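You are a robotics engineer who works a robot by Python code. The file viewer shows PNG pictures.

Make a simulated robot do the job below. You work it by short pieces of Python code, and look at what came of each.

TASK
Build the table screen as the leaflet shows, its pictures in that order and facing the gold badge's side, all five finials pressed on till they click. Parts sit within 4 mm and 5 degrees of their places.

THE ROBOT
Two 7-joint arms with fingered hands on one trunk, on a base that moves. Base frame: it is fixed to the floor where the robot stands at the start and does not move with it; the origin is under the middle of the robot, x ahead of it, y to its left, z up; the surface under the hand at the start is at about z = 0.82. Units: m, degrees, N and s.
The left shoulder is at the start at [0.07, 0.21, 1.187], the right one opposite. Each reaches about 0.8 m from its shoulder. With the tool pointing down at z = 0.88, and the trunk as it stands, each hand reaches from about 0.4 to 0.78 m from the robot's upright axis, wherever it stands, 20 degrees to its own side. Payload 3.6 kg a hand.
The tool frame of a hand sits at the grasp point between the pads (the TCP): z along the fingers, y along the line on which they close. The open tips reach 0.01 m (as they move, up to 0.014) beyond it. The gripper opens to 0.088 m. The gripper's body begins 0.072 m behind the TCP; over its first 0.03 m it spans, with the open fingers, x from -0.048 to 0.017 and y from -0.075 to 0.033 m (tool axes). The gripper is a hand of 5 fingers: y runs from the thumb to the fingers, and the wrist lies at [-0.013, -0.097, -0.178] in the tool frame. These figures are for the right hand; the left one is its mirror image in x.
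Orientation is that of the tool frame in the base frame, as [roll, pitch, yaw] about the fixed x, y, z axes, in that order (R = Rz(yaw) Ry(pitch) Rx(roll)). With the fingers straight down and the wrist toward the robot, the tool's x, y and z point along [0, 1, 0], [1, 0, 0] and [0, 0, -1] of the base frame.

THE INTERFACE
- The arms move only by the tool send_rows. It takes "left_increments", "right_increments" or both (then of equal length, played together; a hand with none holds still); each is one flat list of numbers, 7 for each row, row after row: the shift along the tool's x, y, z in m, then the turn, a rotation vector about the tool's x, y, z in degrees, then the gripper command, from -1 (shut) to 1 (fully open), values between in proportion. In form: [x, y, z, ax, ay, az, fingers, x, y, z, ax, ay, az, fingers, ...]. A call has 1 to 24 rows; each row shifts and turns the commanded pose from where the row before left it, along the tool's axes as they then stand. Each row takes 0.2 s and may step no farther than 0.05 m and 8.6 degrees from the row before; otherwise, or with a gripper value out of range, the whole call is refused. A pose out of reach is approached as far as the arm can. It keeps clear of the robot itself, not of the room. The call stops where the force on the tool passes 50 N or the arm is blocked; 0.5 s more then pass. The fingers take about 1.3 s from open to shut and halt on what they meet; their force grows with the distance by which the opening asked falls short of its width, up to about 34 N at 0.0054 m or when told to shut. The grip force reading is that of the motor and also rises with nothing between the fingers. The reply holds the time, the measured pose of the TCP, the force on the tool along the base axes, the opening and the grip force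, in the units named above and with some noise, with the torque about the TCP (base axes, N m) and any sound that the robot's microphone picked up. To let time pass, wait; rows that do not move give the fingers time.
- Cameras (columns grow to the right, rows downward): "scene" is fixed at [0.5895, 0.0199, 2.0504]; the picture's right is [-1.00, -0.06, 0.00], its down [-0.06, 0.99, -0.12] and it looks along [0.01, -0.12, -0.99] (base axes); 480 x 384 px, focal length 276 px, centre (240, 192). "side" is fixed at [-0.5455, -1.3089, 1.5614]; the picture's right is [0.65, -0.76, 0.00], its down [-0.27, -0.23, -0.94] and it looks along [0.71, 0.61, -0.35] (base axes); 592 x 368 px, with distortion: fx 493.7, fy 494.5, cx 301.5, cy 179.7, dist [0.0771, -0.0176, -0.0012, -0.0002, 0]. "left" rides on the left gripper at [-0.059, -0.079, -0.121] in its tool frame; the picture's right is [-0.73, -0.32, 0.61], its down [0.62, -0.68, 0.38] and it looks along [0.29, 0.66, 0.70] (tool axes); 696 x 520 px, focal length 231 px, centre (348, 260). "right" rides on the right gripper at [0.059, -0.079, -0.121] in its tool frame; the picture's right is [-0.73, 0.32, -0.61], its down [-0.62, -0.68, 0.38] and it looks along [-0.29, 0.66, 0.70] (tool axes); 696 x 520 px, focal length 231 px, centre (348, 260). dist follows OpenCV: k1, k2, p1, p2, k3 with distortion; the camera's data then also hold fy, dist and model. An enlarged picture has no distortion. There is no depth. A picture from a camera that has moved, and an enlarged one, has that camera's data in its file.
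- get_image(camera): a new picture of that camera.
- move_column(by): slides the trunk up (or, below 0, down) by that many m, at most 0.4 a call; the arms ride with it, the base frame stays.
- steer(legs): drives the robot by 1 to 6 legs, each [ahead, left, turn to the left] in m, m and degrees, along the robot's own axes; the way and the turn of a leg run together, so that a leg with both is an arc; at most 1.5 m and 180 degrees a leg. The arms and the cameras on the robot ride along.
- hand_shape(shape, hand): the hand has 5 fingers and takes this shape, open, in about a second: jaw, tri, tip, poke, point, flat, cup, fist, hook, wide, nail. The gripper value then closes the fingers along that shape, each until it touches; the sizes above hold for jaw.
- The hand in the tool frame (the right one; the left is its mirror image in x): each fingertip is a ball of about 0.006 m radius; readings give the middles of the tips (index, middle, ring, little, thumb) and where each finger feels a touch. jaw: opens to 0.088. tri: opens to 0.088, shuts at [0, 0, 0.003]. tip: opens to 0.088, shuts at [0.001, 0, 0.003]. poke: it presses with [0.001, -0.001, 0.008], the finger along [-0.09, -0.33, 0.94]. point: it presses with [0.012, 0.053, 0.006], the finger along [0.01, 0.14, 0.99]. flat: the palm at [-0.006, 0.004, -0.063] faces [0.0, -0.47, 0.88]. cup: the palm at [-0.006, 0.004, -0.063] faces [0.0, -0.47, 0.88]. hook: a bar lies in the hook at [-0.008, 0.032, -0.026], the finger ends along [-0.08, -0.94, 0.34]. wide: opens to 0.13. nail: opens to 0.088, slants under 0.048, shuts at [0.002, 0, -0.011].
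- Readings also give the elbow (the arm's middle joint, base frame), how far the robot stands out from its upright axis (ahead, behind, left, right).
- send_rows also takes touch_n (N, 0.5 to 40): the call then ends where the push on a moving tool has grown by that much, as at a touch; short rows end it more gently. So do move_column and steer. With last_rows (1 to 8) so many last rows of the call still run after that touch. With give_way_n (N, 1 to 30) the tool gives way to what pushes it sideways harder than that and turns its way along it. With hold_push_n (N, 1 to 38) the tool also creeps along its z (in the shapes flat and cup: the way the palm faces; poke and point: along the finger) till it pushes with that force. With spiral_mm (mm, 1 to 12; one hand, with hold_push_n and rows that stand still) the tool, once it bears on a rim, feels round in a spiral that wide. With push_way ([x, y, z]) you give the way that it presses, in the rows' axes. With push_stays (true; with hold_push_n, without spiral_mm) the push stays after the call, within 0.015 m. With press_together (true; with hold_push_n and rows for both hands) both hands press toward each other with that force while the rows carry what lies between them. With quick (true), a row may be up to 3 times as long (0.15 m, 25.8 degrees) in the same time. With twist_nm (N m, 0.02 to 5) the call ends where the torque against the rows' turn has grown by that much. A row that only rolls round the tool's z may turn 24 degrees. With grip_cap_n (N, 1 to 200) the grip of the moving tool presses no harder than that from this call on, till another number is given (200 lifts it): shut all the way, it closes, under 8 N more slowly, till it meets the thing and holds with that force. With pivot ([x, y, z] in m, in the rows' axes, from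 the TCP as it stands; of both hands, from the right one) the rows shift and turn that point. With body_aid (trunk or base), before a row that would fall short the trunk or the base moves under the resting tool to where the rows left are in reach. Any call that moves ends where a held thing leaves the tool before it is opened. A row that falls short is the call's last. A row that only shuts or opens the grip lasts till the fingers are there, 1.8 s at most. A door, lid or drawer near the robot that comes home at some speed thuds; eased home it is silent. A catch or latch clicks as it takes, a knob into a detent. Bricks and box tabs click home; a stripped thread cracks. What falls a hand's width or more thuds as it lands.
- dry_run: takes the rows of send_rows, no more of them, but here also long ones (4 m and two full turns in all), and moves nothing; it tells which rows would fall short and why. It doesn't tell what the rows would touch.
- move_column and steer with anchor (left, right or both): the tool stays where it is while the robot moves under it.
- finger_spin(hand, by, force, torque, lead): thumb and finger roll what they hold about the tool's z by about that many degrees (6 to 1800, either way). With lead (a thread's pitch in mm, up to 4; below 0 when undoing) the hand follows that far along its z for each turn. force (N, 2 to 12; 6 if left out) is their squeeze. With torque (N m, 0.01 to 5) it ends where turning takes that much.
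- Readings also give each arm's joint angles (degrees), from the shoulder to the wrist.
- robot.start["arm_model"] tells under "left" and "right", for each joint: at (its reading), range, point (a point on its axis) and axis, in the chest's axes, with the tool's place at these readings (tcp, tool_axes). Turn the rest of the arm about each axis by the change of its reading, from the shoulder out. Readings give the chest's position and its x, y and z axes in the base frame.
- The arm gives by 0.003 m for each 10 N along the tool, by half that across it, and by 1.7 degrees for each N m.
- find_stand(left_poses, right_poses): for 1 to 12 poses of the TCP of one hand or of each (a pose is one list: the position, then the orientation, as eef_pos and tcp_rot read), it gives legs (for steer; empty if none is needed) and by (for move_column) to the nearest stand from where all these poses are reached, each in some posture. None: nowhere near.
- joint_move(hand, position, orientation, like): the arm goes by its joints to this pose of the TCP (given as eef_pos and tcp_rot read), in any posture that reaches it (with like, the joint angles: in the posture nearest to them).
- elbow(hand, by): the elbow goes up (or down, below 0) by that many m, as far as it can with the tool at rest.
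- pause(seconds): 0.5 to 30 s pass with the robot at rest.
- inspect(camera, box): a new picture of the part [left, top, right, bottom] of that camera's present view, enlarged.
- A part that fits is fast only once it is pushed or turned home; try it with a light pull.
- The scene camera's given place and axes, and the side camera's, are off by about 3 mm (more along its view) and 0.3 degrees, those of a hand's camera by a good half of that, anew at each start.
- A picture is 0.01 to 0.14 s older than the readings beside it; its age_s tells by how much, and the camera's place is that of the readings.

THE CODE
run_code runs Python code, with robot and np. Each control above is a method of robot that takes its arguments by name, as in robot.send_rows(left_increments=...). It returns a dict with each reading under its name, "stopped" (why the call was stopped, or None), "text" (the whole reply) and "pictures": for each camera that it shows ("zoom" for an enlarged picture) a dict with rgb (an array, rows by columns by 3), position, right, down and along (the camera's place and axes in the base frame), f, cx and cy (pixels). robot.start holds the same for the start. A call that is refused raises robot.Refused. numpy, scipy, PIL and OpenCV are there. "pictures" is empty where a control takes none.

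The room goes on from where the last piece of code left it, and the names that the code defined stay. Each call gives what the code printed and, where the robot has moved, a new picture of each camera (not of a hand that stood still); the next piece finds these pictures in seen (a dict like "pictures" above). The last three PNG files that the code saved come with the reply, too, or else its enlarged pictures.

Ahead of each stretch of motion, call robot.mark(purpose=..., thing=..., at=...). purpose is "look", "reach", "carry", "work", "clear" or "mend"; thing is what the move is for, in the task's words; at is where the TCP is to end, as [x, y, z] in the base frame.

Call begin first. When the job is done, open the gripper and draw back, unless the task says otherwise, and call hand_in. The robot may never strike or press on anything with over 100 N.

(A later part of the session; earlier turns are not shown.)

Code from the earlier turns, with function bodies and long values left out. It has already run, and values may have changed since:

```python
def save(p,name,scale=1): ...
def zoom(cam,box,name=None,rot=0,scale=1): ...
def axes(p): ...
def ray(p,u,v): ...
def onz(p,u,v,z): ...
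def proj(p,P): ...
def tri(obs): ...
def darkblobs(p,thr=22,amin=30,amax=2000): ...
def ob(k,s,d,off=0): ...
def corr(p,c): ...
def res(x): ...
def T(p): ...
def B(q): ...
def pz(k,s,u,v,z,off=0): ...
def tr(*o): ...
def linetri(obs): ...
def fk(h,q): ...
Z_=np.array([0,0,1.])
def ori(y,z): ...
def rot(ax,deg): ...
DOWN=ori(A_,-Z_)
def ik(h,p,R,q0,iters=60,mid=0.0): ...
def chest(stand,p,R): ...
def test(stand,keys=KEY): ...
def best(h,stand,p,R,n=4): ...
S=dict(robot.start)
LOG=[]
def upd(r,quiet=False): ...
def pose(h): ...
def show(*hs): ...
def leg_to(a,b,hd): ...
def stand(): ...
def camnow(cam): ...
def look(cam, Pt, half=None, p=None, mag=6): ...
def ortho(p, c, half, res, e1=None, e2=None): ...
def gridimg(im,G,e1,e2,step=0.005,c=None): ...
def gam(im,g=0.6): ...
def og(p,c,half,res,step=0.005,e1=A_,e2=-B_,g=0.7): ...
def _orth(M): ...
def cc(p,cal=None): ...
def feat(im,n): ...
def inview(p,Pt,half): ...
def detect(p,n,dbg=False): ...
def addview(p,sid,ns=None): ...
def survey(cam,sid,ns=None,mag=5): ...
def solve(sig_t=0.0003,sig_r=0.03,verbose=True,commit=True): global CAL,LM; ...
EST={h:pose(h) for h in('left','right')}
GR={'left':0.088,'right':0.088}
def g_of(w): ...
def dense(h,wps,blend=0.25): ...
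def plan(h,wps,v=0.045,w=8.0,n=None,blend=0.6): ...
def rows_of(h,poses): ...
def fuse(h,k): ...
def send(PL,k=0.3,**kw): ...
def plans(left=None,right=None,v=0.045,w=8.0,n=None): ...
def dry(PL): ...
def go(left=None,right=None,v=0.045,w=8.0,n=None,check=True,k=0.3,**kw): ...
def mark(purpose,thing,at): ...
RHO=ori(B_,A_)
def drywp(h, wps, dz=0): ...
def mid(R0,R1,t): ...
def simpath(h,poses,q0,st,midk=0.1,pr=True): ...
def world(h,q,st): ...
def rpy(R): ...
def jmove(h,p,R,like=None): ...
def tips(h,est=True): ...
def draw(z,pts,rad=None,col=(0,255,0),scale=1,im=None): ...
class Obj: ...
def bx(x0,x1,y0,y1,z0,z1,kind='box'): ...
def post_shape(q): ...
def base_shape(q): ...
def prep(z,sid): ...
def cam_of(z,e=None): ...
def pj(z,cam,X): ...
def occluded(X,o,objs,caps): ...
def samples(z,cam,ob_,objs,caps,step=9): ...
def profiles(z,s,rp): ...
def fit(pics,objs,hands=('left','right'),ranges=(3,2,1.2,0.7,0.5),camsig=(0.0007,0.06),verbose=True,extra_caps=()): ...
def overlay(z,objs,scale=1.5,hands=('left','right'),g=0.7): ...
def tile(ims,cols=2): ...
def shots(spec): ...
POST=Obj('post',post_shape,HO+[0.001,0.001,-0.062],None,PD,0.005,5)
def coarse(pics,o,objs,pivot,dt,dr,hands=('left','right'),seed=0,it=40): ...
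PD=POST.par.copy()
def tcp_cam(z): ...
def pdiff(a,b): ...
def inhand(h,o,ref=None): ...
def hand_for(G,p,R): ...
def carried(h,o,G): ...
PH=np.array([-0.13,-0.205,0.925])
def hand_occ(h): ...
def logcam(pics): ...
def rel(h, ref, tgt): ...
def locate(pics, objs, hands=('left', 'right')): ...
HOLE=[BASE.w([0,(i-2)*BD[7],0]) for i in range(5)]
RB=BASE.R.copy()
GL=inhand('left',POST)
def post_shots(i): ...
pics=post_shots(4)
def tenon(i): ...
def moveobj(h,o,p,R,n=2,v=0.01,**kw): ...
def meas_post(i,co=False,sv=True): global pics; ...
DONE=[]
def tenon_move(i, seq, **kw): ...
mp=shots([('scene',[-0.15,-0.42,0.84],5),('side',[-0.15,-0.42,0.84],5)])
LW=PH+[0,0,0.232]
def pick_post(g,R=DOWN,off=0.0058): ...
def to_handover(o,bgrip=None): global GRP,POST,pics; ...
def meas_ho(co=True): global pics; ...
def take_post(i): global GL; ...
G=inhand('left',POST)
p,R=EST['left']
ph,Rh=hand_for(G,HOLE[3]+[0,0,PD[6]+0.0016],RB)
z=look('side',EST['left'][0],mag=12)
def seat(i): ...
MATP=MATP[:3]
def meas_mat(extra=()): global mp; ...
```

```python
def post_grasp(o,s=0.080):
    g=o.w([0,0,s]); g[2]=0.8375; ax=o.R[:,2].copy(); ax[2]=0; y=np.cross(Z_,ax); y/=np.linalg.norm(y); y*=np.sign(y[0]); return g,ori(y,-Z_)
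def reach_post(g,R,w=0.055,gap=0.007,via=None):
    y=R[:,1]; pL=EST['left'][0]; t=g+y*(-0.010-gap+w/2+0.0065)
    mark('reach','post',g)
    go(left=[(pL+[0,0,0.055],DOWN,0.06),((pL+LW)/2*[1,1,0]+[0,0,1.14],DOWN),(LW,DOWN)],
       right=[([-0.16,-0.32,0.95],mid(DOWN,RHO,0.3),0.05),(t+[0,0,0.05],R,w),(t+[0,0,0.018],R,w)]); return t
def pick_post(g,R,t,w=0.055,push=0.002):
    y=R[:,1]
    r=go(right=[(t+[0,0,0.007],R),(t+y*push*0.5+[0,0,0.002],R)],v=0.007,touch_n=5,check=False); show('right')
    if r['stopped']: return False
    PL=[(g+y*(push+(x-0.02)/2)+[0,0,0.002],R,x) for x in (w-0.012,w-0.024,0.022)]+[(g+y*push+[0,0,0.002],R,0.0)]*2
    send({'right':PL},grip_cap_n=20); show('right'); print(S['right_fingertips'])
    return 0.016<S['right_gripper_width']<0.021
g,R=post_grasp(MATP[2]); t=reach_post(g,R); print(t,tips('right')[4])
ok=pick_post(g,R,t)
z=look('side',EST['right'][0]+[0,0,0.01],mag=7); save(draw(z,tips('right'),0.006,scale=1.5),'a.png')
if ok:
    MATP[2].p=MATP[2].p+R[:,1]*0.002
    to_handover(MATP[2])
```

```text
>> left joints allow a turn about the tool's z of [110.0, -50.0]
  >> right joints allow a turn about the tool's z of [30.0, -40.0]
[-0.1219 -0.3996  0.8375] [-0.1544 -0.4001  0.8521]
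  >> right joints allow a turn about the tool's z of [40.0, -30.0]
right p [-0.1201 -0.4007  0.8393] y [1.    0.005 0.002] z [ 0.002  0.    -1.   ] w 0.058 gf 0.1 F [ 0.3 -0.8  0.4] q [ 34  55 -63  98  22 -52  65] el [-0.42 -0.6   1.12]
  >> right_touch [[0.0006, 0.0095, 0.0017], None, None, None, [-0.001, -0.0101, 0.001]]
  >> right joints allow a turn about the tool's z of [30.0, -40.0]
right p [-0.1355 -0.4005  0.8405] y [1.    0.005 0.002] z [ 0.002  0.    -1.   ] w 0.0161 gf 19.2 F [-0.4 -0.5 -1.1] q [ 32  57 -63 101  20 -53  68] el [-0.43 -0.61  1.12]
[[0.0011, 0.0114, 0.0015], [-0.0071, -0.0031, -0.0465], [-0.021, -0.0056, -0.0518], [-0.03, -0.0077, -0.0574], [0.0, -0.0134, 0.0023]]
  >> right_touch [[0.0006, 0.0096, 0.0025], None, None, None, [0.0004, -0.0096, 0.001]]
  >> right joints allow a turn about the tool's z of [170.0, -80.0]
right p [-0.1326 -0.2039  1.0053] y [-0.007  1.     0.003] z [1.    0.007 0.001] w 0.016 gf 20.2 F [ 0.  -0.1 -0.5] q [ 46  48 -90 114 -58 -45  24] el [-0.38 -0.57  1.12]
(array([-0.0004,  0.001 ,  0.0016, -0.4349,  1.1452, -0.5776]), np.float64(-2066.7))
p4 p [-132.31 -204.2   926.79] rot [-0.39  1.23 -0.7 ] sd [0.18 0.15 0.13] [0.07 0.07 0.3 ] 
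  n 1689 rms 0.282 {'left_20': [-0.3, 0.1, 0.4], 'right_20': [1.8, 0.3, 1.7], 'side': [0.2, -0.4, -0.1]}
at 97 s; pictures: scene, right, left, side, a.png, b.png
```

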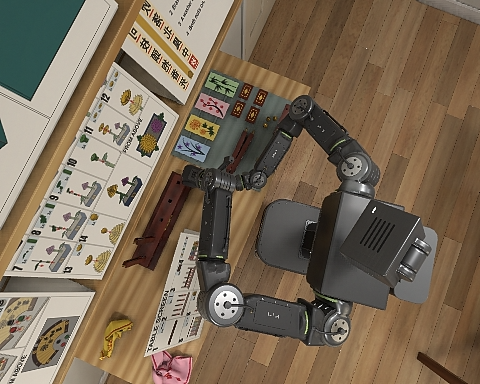

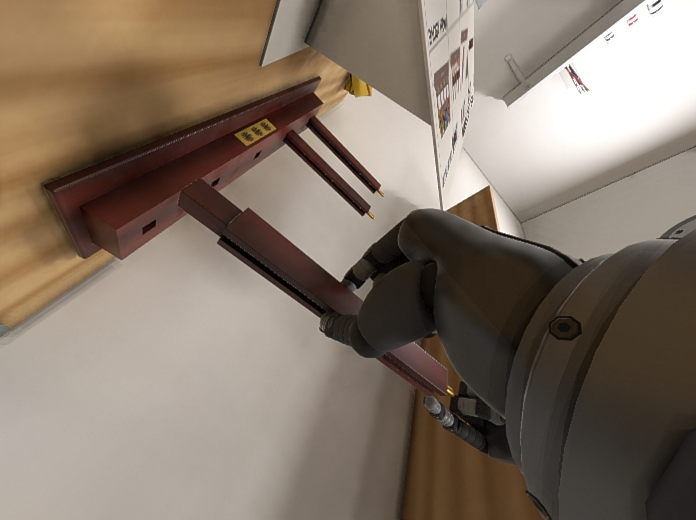

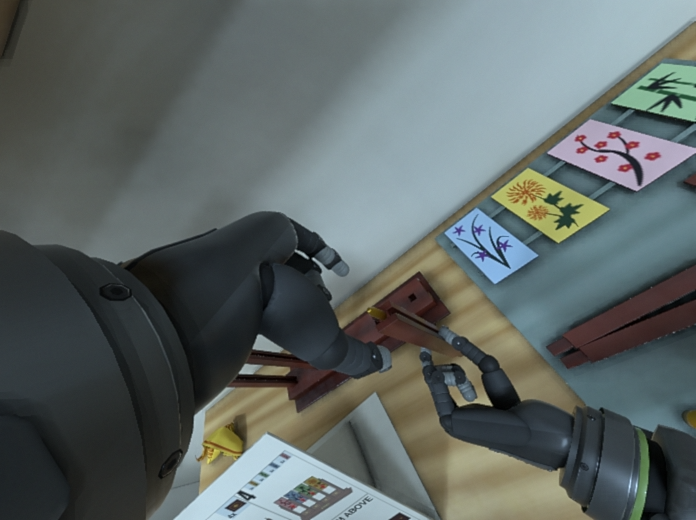

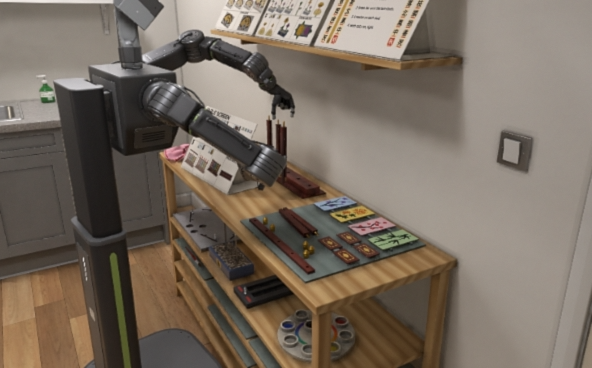

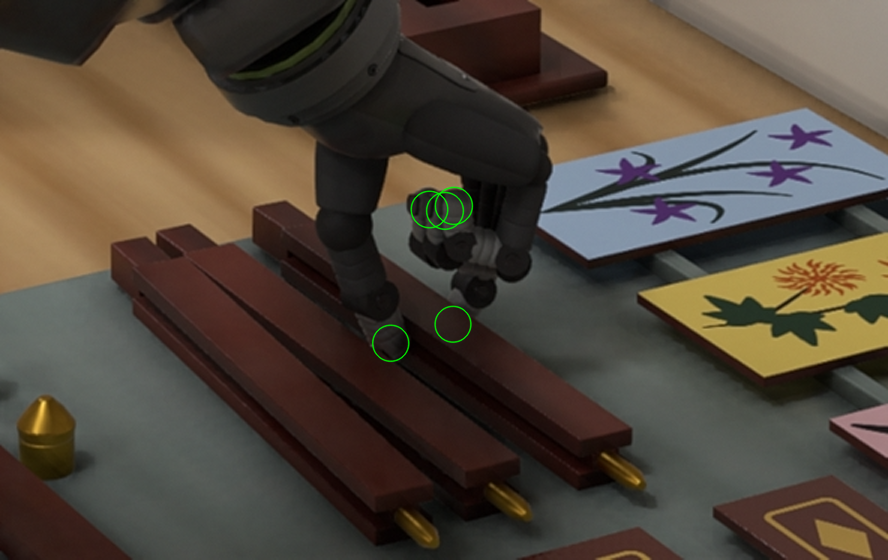

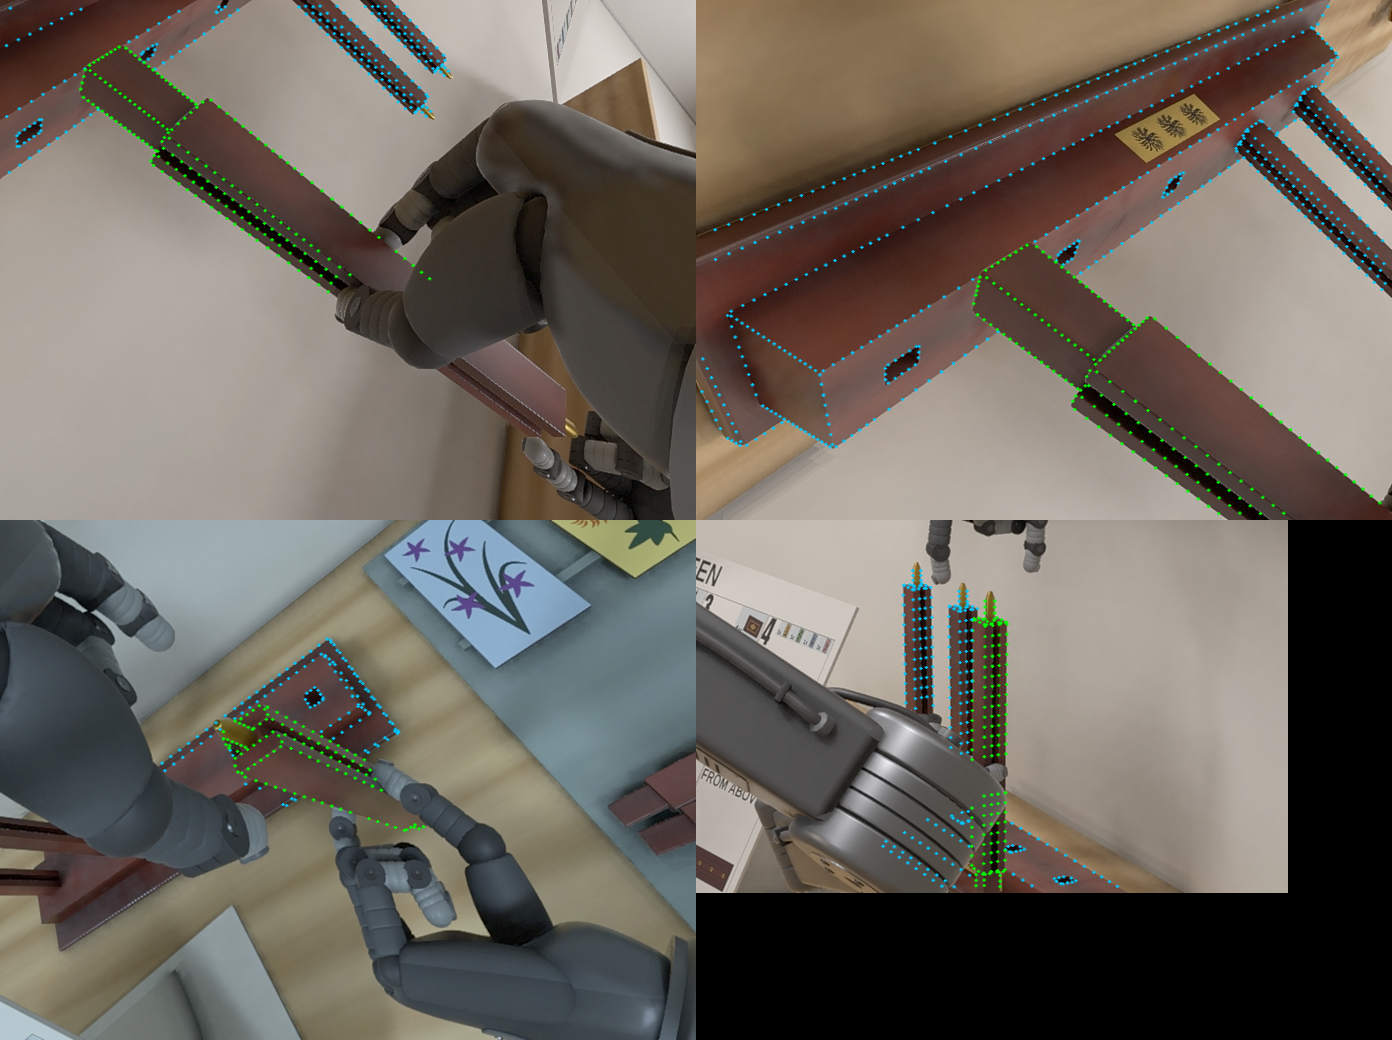

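```python
def insert_post(i):
    mark('work','post',EST['left'][0]-[0,0,0.036])
    moveobj('left',POST,HOLE[i]+[0,0,PD[6]+0.0016],RB,n=3); meas_post(i,co=True)
    e,a=tenon(i)
    if abs(e[:2]).max()>1.2 or abs(a[2])>1.5:
        moveobj('left',POST,HOLE[i]+[0,0,PD[6]+0.0012],RB,n=2); meas_post(i,co=True); e,a=tenon(i)
    h=max(e[2],0.6)
    r=tenon_move(i,[(0.05,0,h),(0.05,0,0.6),(0.05,0,-0.5),(0.05,0,-2),(0.05,0,-4),(0.05,0,-7)],touch_n=4); show('left')
    meas_post(i,co=True); e,a=tenon(i)
    return e[2]<-4
take_post(2)
if insert_post(2): seat(2)
MATP=MATP[:2]; meas_mat()
```

```text
off [-0.5402  0.361   0.1654]
  >> left_mean force [0.39, -0.21, 0.13]
  >> left_touch [[-0.0012, 0.009, 0.0024], [0.0028, 0.0014, -0.0288], None, None, [-0.0006, -0.009, 0.001]]
  >> right_mean force [-0.12, -0.16, 0.02]
  >> right_touch [[0.0014, 0.0102, 0.0025], None, None, None, [0.0002, -0.0098, 0.0006]]
  >> left joints allow a turn about the tool's z of [110.0, -50.0]
left p [-0.1282 -0.2016  1.1037] y [ 1.    -0.018 -0.021] z [-0.021 -0.003 -1.   ] w 0.0156 gf 22.4 F [-0.5 -0.4  0. ] q [ 106    4 -107   89   70  -66   83] el [-0.34  0.07  1.35]
  >> left_touch [[-0.0008, 0.0091, 0.002], None, None, None, [0.0002, -0.0095, 0.0016]]
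  >> right joints allow a turn about the tool's z of [160.0, -60.0]
  >> left_touch [[-0.002, 0.0088, 0.0021], None, None, None, [0.0001, -0.009, 0.001]]
  >> left joints allow a turn about the tool's z of [50.0, -60.0]
left p [0.0002 0.0001 1.0706] y [ 1.    -0.002 -0.002] z [-0.002  0.002 -1.   ] w 0.0151 gf 22.4 F [ 0.4  0.4 -0.4] q [  98   19 -109   64   78  -49   46] el [-0.35  0.15  1.31]
p4 p [ -2.42   1.03 894.22] rot [ 0.18  0.38 -1.69] sd [0.08 0.09 0.08] [0.06 0.05 0.22] 
  n 2816 rms 0.275 {'left_21': [0.1, 0.1, 0.3], 'right_21': [1.5, 0.1, 1.5], 'side': [-0.1, -0.2, 0.1]}
tenon (array([-1.01,  1.37, 11.69]), array([ 0.19,  0.35, -1.76]))
  >> left_touch [[-0.0006, 0.0086, 0.0024], None, None, None, [-0.0007, -0.0086, 0.0011]]
  >> left joints allow a turn about the tool's z of [60.0, -60.0]
p4 p [ -1.87  -2.   884.  ] rot [-0.26 -0.02  3.58] sd [0.07 0.09 0.1 ] [0.06 0.05 0.23] 
  n 2805 rms 0.278 {'left_22': [0.4, 0.0, 0.6], 'right_22': [1.5, 0.1, 1.5], 'side': [-0.1, -0.2, 0.1]}
tenon (array([-0.29, -1.86,  1.47]), array([-0.26, -0.05,  3.51]))
  >> left_touch [[-0.0006, 0.0094, 0.0016], None, None, None, [-0.0005, -0.0087, 0.0005]]
  >> left joints allow a turn about the tool's z of [50.0, -70.0]
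p4 p [ -1.05  -1.2  883.95] rot [-0.3   0.2   0.92] sd [0.07 0.08 0.09] [0.06 0.05 0.22] 
  n 2797 rms 0.278 {'left_23': [-0.4, -1.6, 1.0], 'right_23': [1.5, 0.1, 1.5], 'side': [-0.1, -0.2, 0.1]}
tenon (array([ 0.43, -1.08,  1.42]), array([-0.29,  0.17,  0.85]))
  >> left_touch [[-0.0014, 0.0079, 0.0021], None, None, None, [-0.0007, -0.0103, 0.0018]]
  >> left joints allow a turn about the tool's z of [50.0, -70.0]
left p [-0.0022  0.0013  1.0516] y [ 0.999 -0.044  0.003] z [ 0.003 -0.    -1.   ] w 0.0148 gf 22.1 F [0.2 0.4 0.5] q [  95   19 -109   63   77  -46   43] el [-0.36  0.15  1.29]
p4 p [ -1.66  -0.04 875.21] rot [-0.39 -0.02 -1.79] sd [0.09 0.09 0.1 ] [0.06 0.06 0.21] 
  n 2728 rms 0.272 {'left_24': [-0.3, -0.4, -0.6], 'right_24': [1.6, 0.2, 1.4], 'side': [-0.1, -0.2, 0.1]}
tenon (array([-0.07,  0.05, -7.32]), array([-0.38, -0.05, -1.86]))
  >> left_touch [[-0.0013, 0.0077, 0.0025], None, None, None, [0.0003, -0.0081, 0.0014]]
  >> left joints allow a turn about the tool's z of [50.0, -60.0]
left off plan by [-1.2 -1.4  7.3] [-0.08 -0.2   0.03]
left p [-0.0017 -0.0012  1.0333] y [ 1.    -0.012  0.007] z [ 0.007  0.007 -1.   ] w 0.0155 gf 22.4 F [ 0.5 -0.8 11.5] q [  93   18 -110   62   74  -46   47] el [-0.35  0.14  1.28]
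  >> left joints allow a turn about the tool's z of [50.0, -60.0]
p4 p [ -1.61  -0.19 857.06] rot [ 0.02  0.12 -0.33] sd [0.08 0.09 0.09] [0.06 0.05 0.21] 
  n 2515 rms 0.268 {'left_25': [-0.4, -0.4, 0.4], 'right_25': [1.5, 0.2, 1.3], 'side': [-0.1, -0.2, 0.1]}
tenon (array([ -0.08,   0.08, -25.47]), array([ 0.03,  0.09, -0.39]))
p2 [-0.1955 -0.3219  0.8375] [-0.2092 -0.5114  0.8375]
p3 [-0.1758 -0.3201  0.8374] [-0.1765 -0.5101  0.8372]
at 113 s; pictures: scene, right, left, side, b.png, a.png
```

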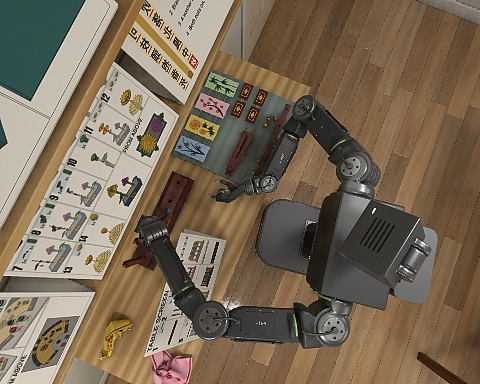

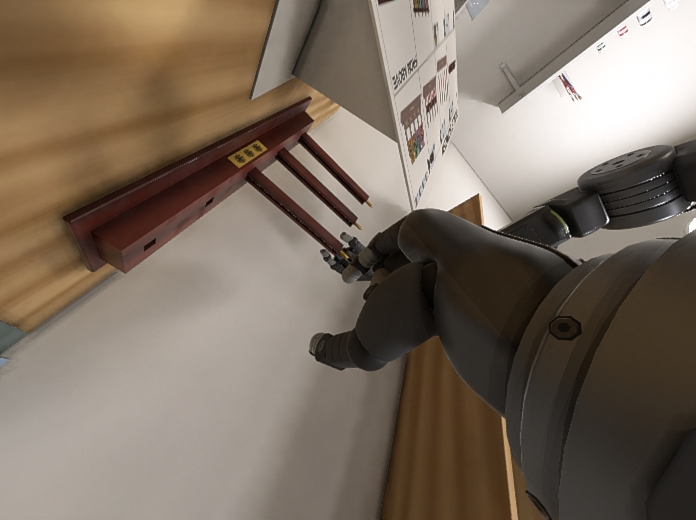

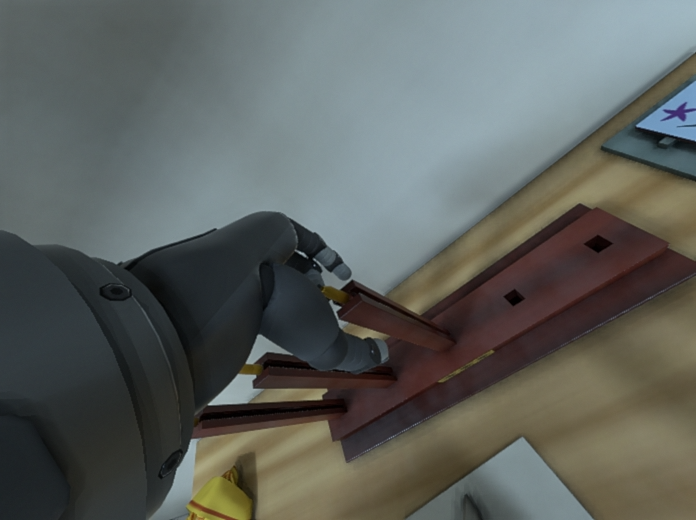

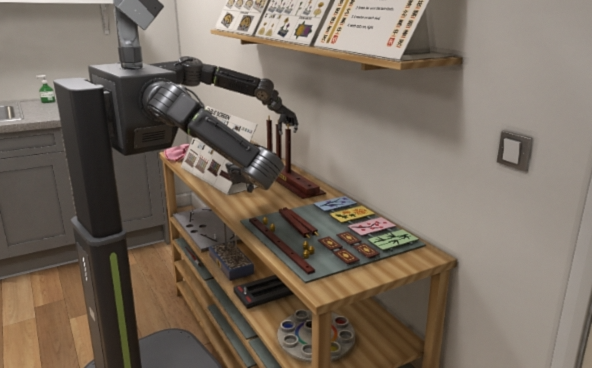

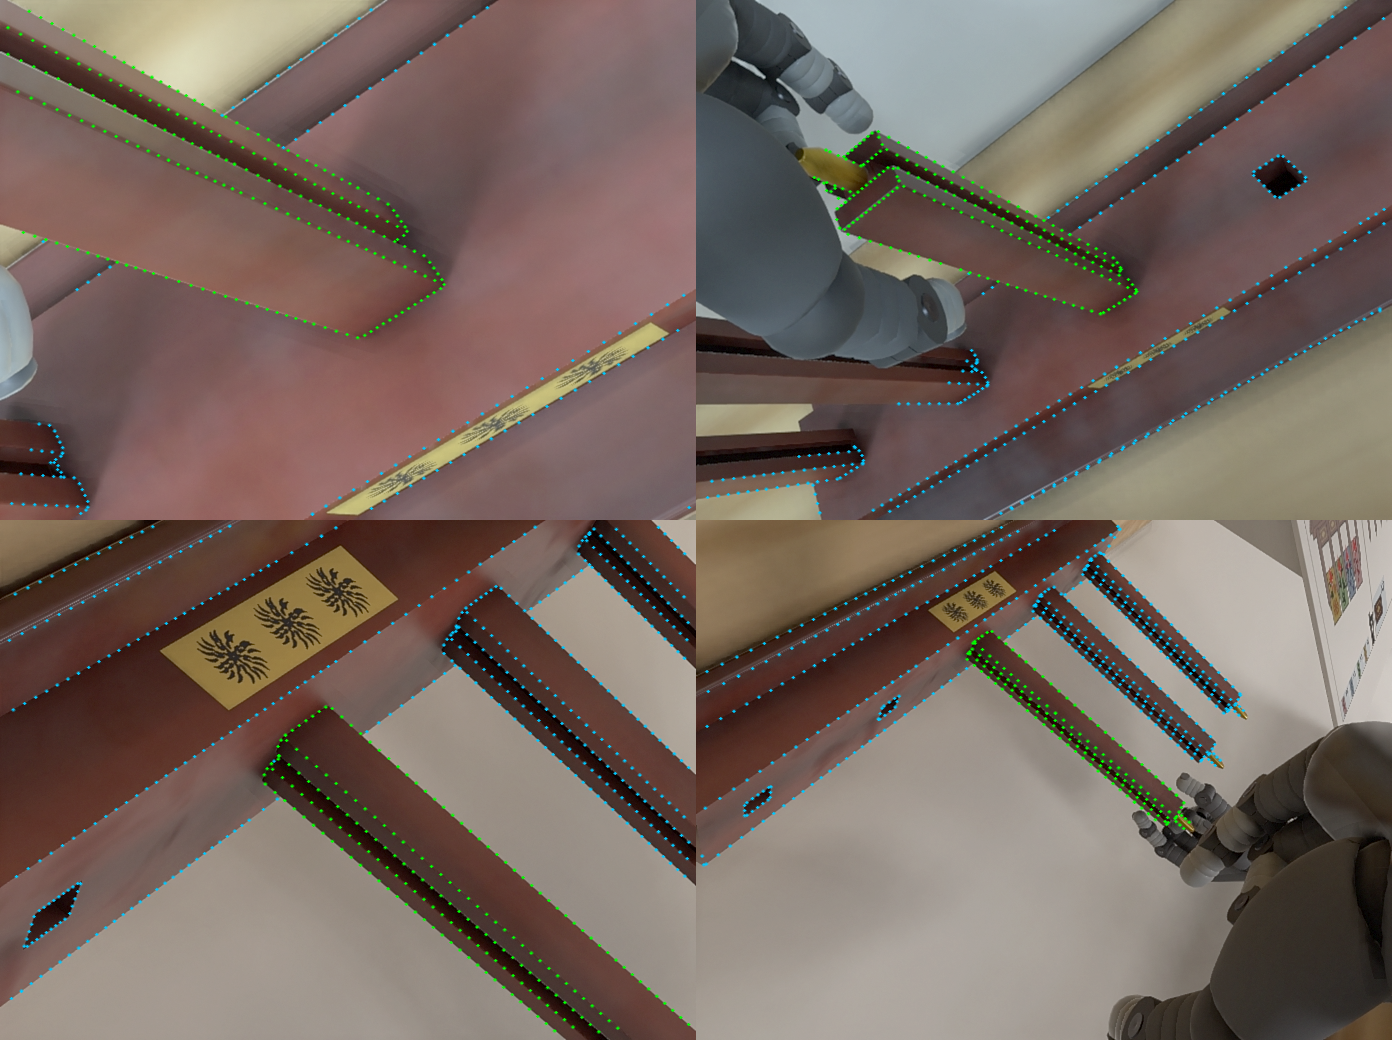

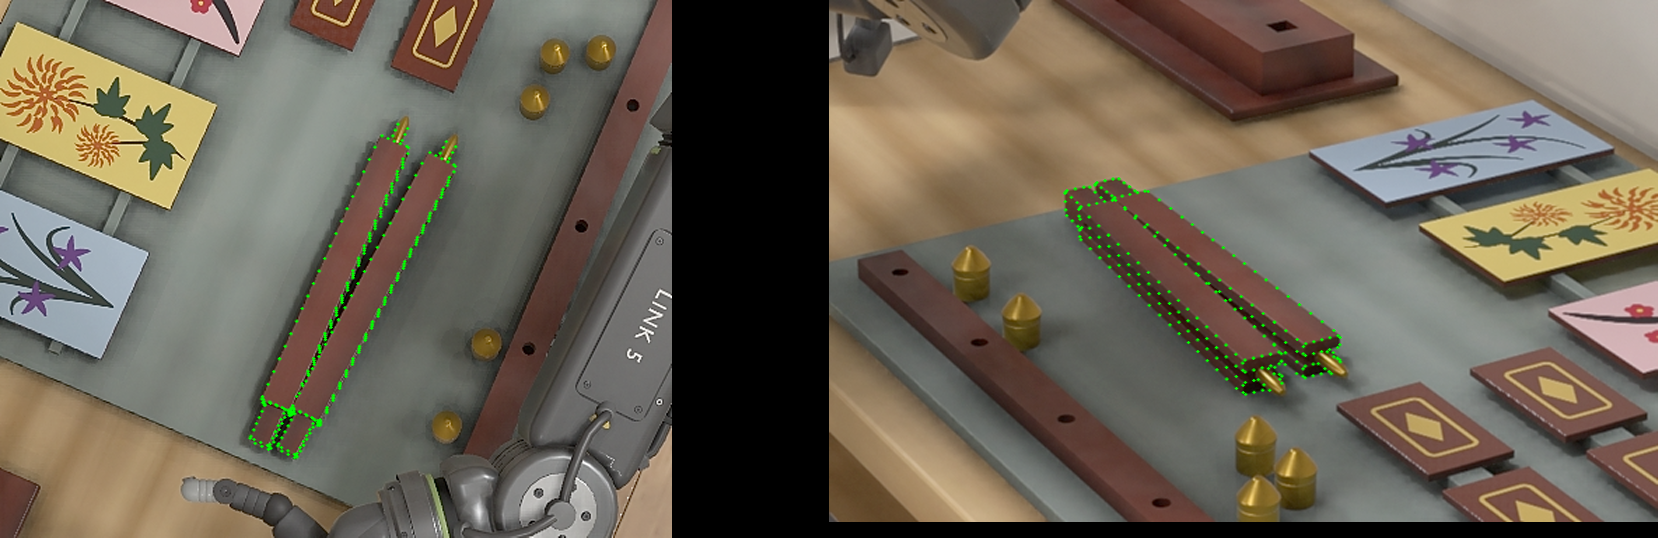

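```python
w=0.05; th=np.array([-0.1915,-0.5212,0.8395]); t=th+[w/2+0.0065,0,0]; pL=EST['left'][0]
mark('mend','post',t+[0.045,0.003,0])
go(left=[(pL+[0,0,0.055],DOWN,0.06),((pL+LW)/2*[1,1,0]+[0,0,1.14],DOWN),(LW,DOWN)],
   right=[([-0.16,-0.35,0.95],mid(DOWN,RHO,0.3),0.05),(t+[0,0.01,0.05],DOWN,w),(t+[0,0,0.016],DOWN,w)])
r=go(right=[(t,DOWN)],v=0.007,touch_n=4,check=False); show('right')
if not r['stopped']:
    go(right=[(t+[0.025,0.0008,0],DOWN),(t+[0.047,0.0035,0],DOWN),(t+[0.043,0.0035,0.006],DOWN),(t+[0.04,0.008,0.03],DOWN)],v=0.012,check=False); show('right')
mp=shots([('right',[-0.17,-0.40,0.84],1.5),('side',[-0.17,-0.42,0.84],5),('scene',[-0.17,-0.42,0.84],5)])
print(coarse(mp,MATP[1],MATP,MATP[1].w([0,0,0.0]),[0.012,0.008,0.0003],[0.1,0.1,16],hands=('right',)))
print(coarse(mp,MATP[0],MATP,MATP[0].w([0,0,0.1]),[0.006,0.004,0.0003],[0.1,0.1,4],hands=('right',)))
fit(mp,MATP,hands=('right',),verbose=False)
for o in MATP: print(o.name,o.p,o.w([0,0,0.19]))
save(tile([overlay(z,MATP,1.2,('right',)) for z in mp]),'a.png')
```

```text
>> left joints allow a turn about the tool's z of [110.0, -50.0]
  >> right joints allow a turn about the tool's z of [50.0, -20.0]
  >> right joints allow a turn about the tool's z of [60.0, -20.0]
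right p [-0.1597 -0.5216  0.8401] y [ 1.     0.002 -0.002] z [-0.002 -0.    -1.   ] w 0.0477 gf 0.1 F [ 0.4 -0.4  0.2] q [ 29  74 -67  99  26 -34  67] el [-0.47 -0.66  1.19]
  >> right joints allow a turn about the tool's z of [50.0, -20.0]
right p [-0.12   -0.5132  0.87  ] y [ 1.     0.002 -0.002] z [-0.002 -0.002 -1.   ] w 0.0478 gf 0.0 F [-0.2  0.3  0.4] q [ 36  71 -66  96  36 -38  57] el [-0.45 -0.65  1.18]
(array([ 0.0004,  0.0002, -0.0003,  0.0205, -0.0777, 10.8267]), np.float64(-980.0))
(array([-0.0002,  0.0003,  0.0001,  0.0901,  0.0424, -0.0428]), np.float64(-1180.1))
p2 [-0.1956 -0.3217  0.8378] [-0.2094 -0.5112  0.8376]
p3 [-0.1757 -0.3197  0.8374] [-0.141  -0.5065  0.8374]
at 120 s; pictures: scene, right, left, side, a.png
```

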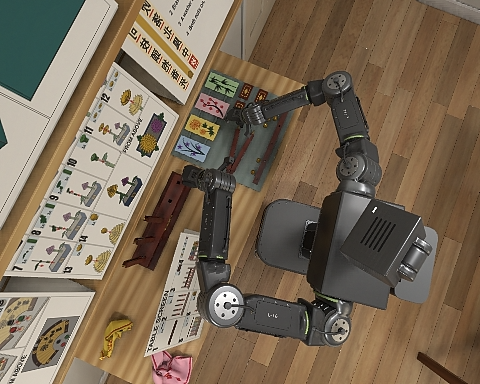

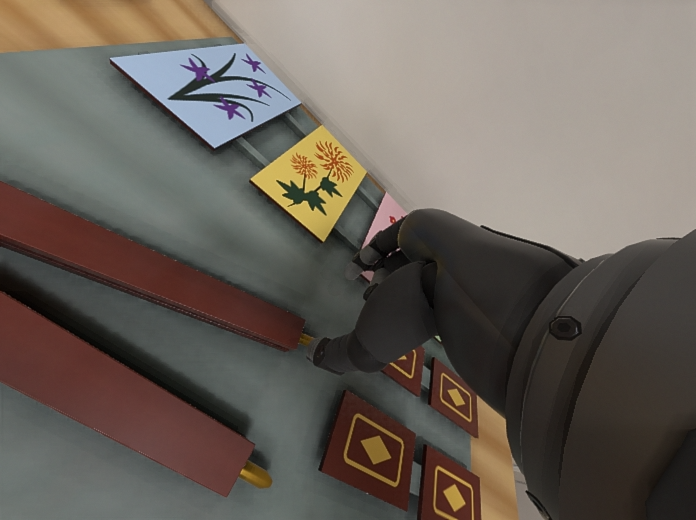

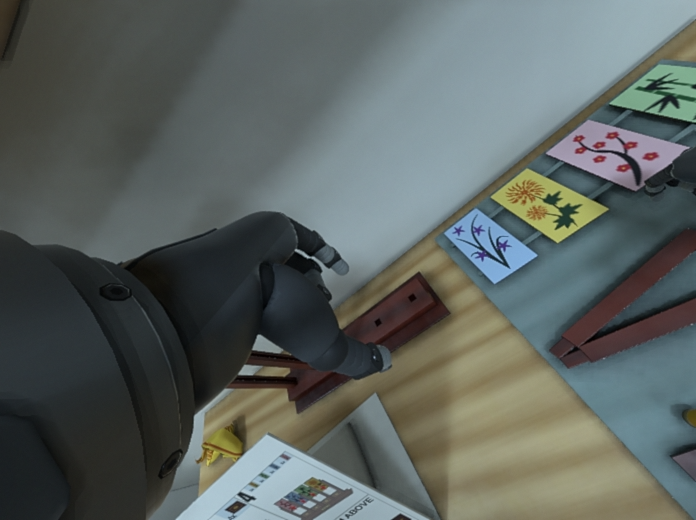

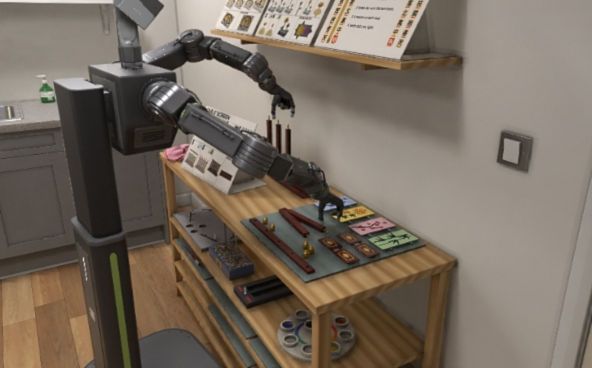

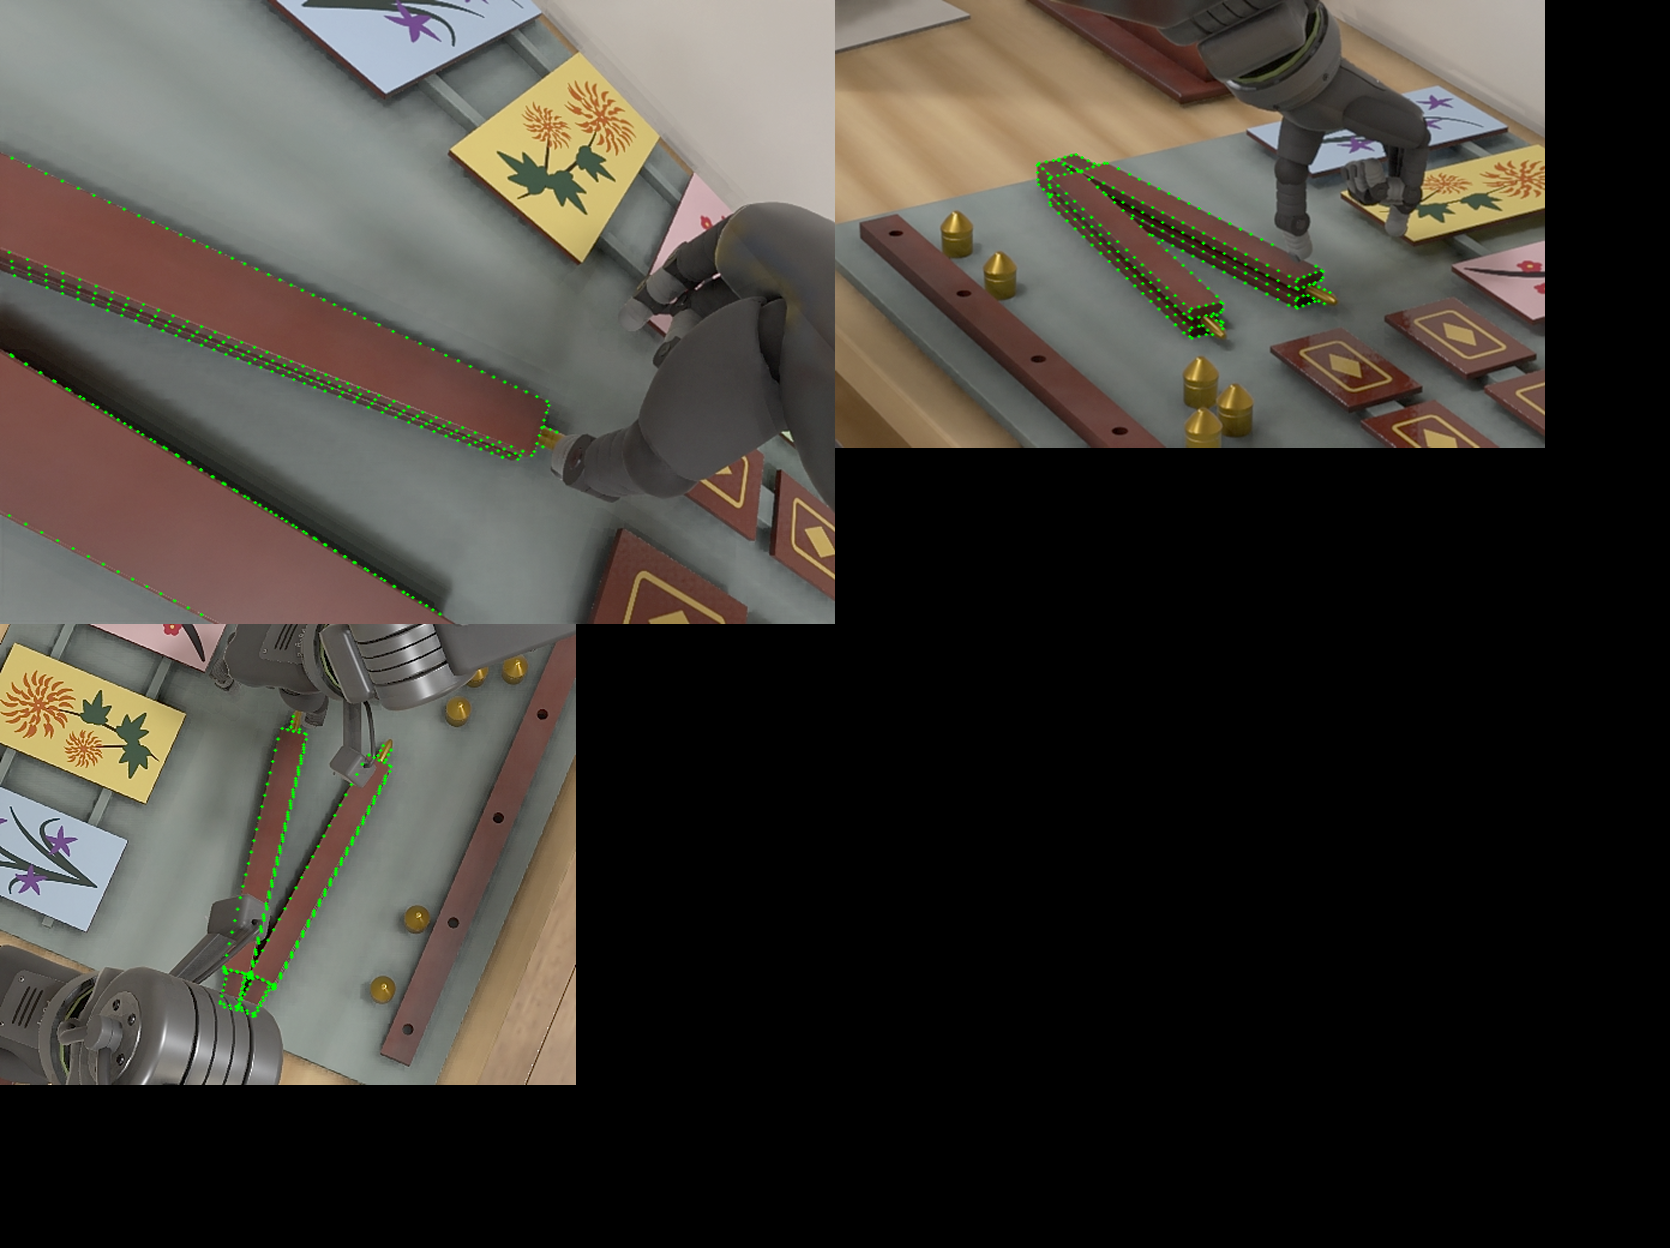

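```python
g,R=post_grasp(MATP[1],0.085); w=0.05; y=R[:,1]; t=g+y*(-0.010-0.0085+w/2+0.0065)
mark('reach','post',g)
go(right=[(t+[0,-0.02,0.03],R,w),(t+[0,0,0.018],R,w)])
ok=pick_post(g,R,t,w,push=0.0005)
if ok: to_handover(MATP[1])
```

```text
>> right joints allow a turn about the tool's z of [40.0, -30.0]
  >> right joints allow a turn about the tool's z of [40.0, -30.0]
right p [-0.1457 -0.4006  0.8391] y [0.984 0.177 0.002] z [ 0.001  0.002 -1.   ] w 0.0478 gf 0.1 F [ 0.3 -0.8  0.1] q [ 35  61 -68 102  24 -44  61] el [-0.42 -0.62  1.14]
  >> right_touch [[0.0014, 0.0098, 0.0024], None, None, None, [0.0009, -0.0107, 0.0006]]
  >> right joints allow a turn about the tool's z of [40.0, -30.0]
right p [-0.1583 -0.4044  0.8394] y [0.984 0.177 0.002] z [ 0.001  0.002 -1.   ] w 0.0141 gf 19.8 F [ 0.4 -0.4  0.2] q [ 33  63 -68 105  22 -44  63] el [-0.44 -0.63  1.14]
[[0.0015, 0.0107, 0.003], [-0.0071, -0.0033, -0.0469], [-0.0208, -0.0054, -0.052], [-0.0299, -0.0058, -0.0575], [0.0007, -0.0133, 0.0012]]
at 126 s; pictures: scene, right, side
```

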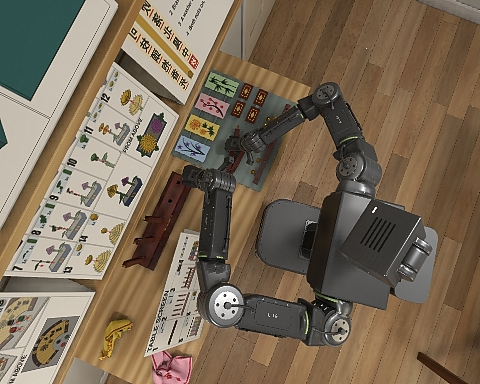

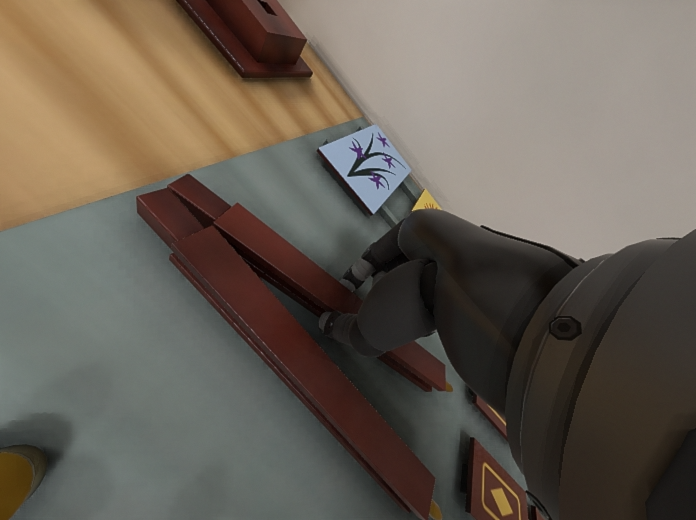

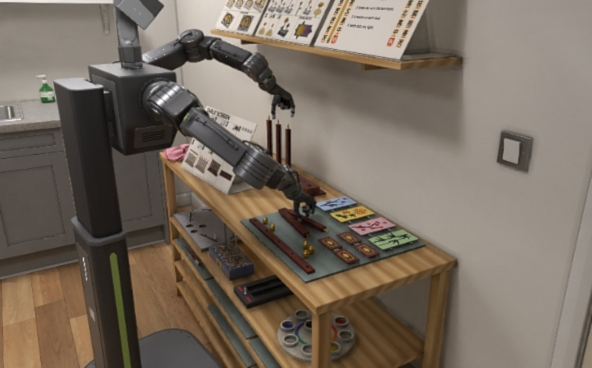

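```python
import inspect as _i
def held(h,width,tol=0.004):
    t=LOG[-1].get(h+'_touch')
    return bool(t and t[0] and t[4] and abs(t[0][1]-t[4][1]-width)<tol)
def take_post(i):
    global GL
    tl=tcp_cam(pics[2]); off=tl[0]-EST['left'][0]; print('off',off*1000)
    pl_=POST.w([0,0.0015,0.1894-0.011])-off; Rl=POST.R@DOWN
    mark('reach','post',pl_)
    PL=plans(left=[(pl_+[0,0,0.015],Rl,0.04),(pl_,Rl,0.032)],v=0.02); PL['left']+=[(pl_,Rl,0.0)]*2
    send(PL,k=0); show('left')
    if not held('left',0.018): print('bad grip'); return False
    GL=inhand('left',POST)
    ob_=(np.array([-0.174,-0.205,EST['right'][0][2]]),RHO)
    mark('clear','post',ob_[0])
    send({'right':[(EST['right'][0],EST['right'][1],0.042)]+[(p,R,0.042) for p,R,w in plan('right',[ob_],v=0.03)]})
    pl,Rl=hand_for(GL,HOLE[i]+[0,0,0.026+0.009],RB); GR['left']=0.0; p0=EST['left'][0]
    mark('carry','post',pl)
    wp=[([pl[0]-0.035,pl[1]-0.2*(pl[1]-p0[1]),pl[2]+0.022],Rl),(pl,Rl)]
    go(left=wp); show('left'); carried('left',POST,GL); meas_post(i,co=True); logcam(pics); return True
to_handover(MATP[1])
if np.linalg.norm(POST.p-PH)<0.01 and take_post(1):
    if insert_post(1): seat(1)
MATP=MATP[:1]; meas_mat()
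```

```text
>> right_touch [[0.0002, 0.0096, 0.0021], None, None, None, [-0.0001, -0.0101, 0.001]]
  >> right joints allow a turn about the tool's z of [170.0, -100.0]
right p [-0.1329 -0.2025  1.0103] y [-0.012  1.    -0.004] z [1.    0.012 0.003] w 0.014 gf 20.5 F [ 0.5  0.4 -0.6] q [ 46  49 -89 115 -57 -45  22] el [-0.38 -0.57  1.12]
(array([-0.0004,  0.0022,  0.0015, -1.78  ,  0.4904, -1.2046]), np.float64(-2088.9))
p3 p [-131.23 -204.93  926.64] rot [-1.87  0.38 -1.22] sd [0.19 0.15 0.13] [0.08 0.08 0.3 ] 
  n 2048 rms 0.291 {'left_28': [-0.1, -0.4, 0.0], 'right_28': [1.5, -0.1, 2.3], 'side': [0.2, -0.3, -0.2]}
off [-0.6724  0.7738 -0.8148]
STOPPED: stopped in row 6 (left hand): the held thing left the tool; the commanded pose is now the measured one
  >> left_mean force [0.61, 0.01, -0.1]
  >> left_touch [None, None, None, None, [-0.0046, -0.0053, 0.0003]]
  >> right_mean force [-0.16, -0.54, -0.36]
  >> right_touch [[0.0012, 0.0105, 0.0012], None, None, None, [0.002, -0.0099, 0.0013]]
  >> left joints allow a turn about the tool's z of [110.0, -60.0]
  >> stopped in row 6 (left hand) the held thing left the tool; the commanded pose is now the measured one
left p [-0.1299 -0.1981  1.1059] y [ 1.    -0.021 -0.007] z [-0.008 -0.026 -1.   ] w 0.0025 gf 10.8 F [ 0.  -0.3 -0.4] q [ 106    6 -107   91   68  -65   84] el [-0.35  0.08  1.35]
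bad grip
p2 [-0.1975 -0.3218  0.8374] [-0.2096 -0.5114  0.8374]
at 133 s; pictures: scene, right, left, side, b.png, a.png
```

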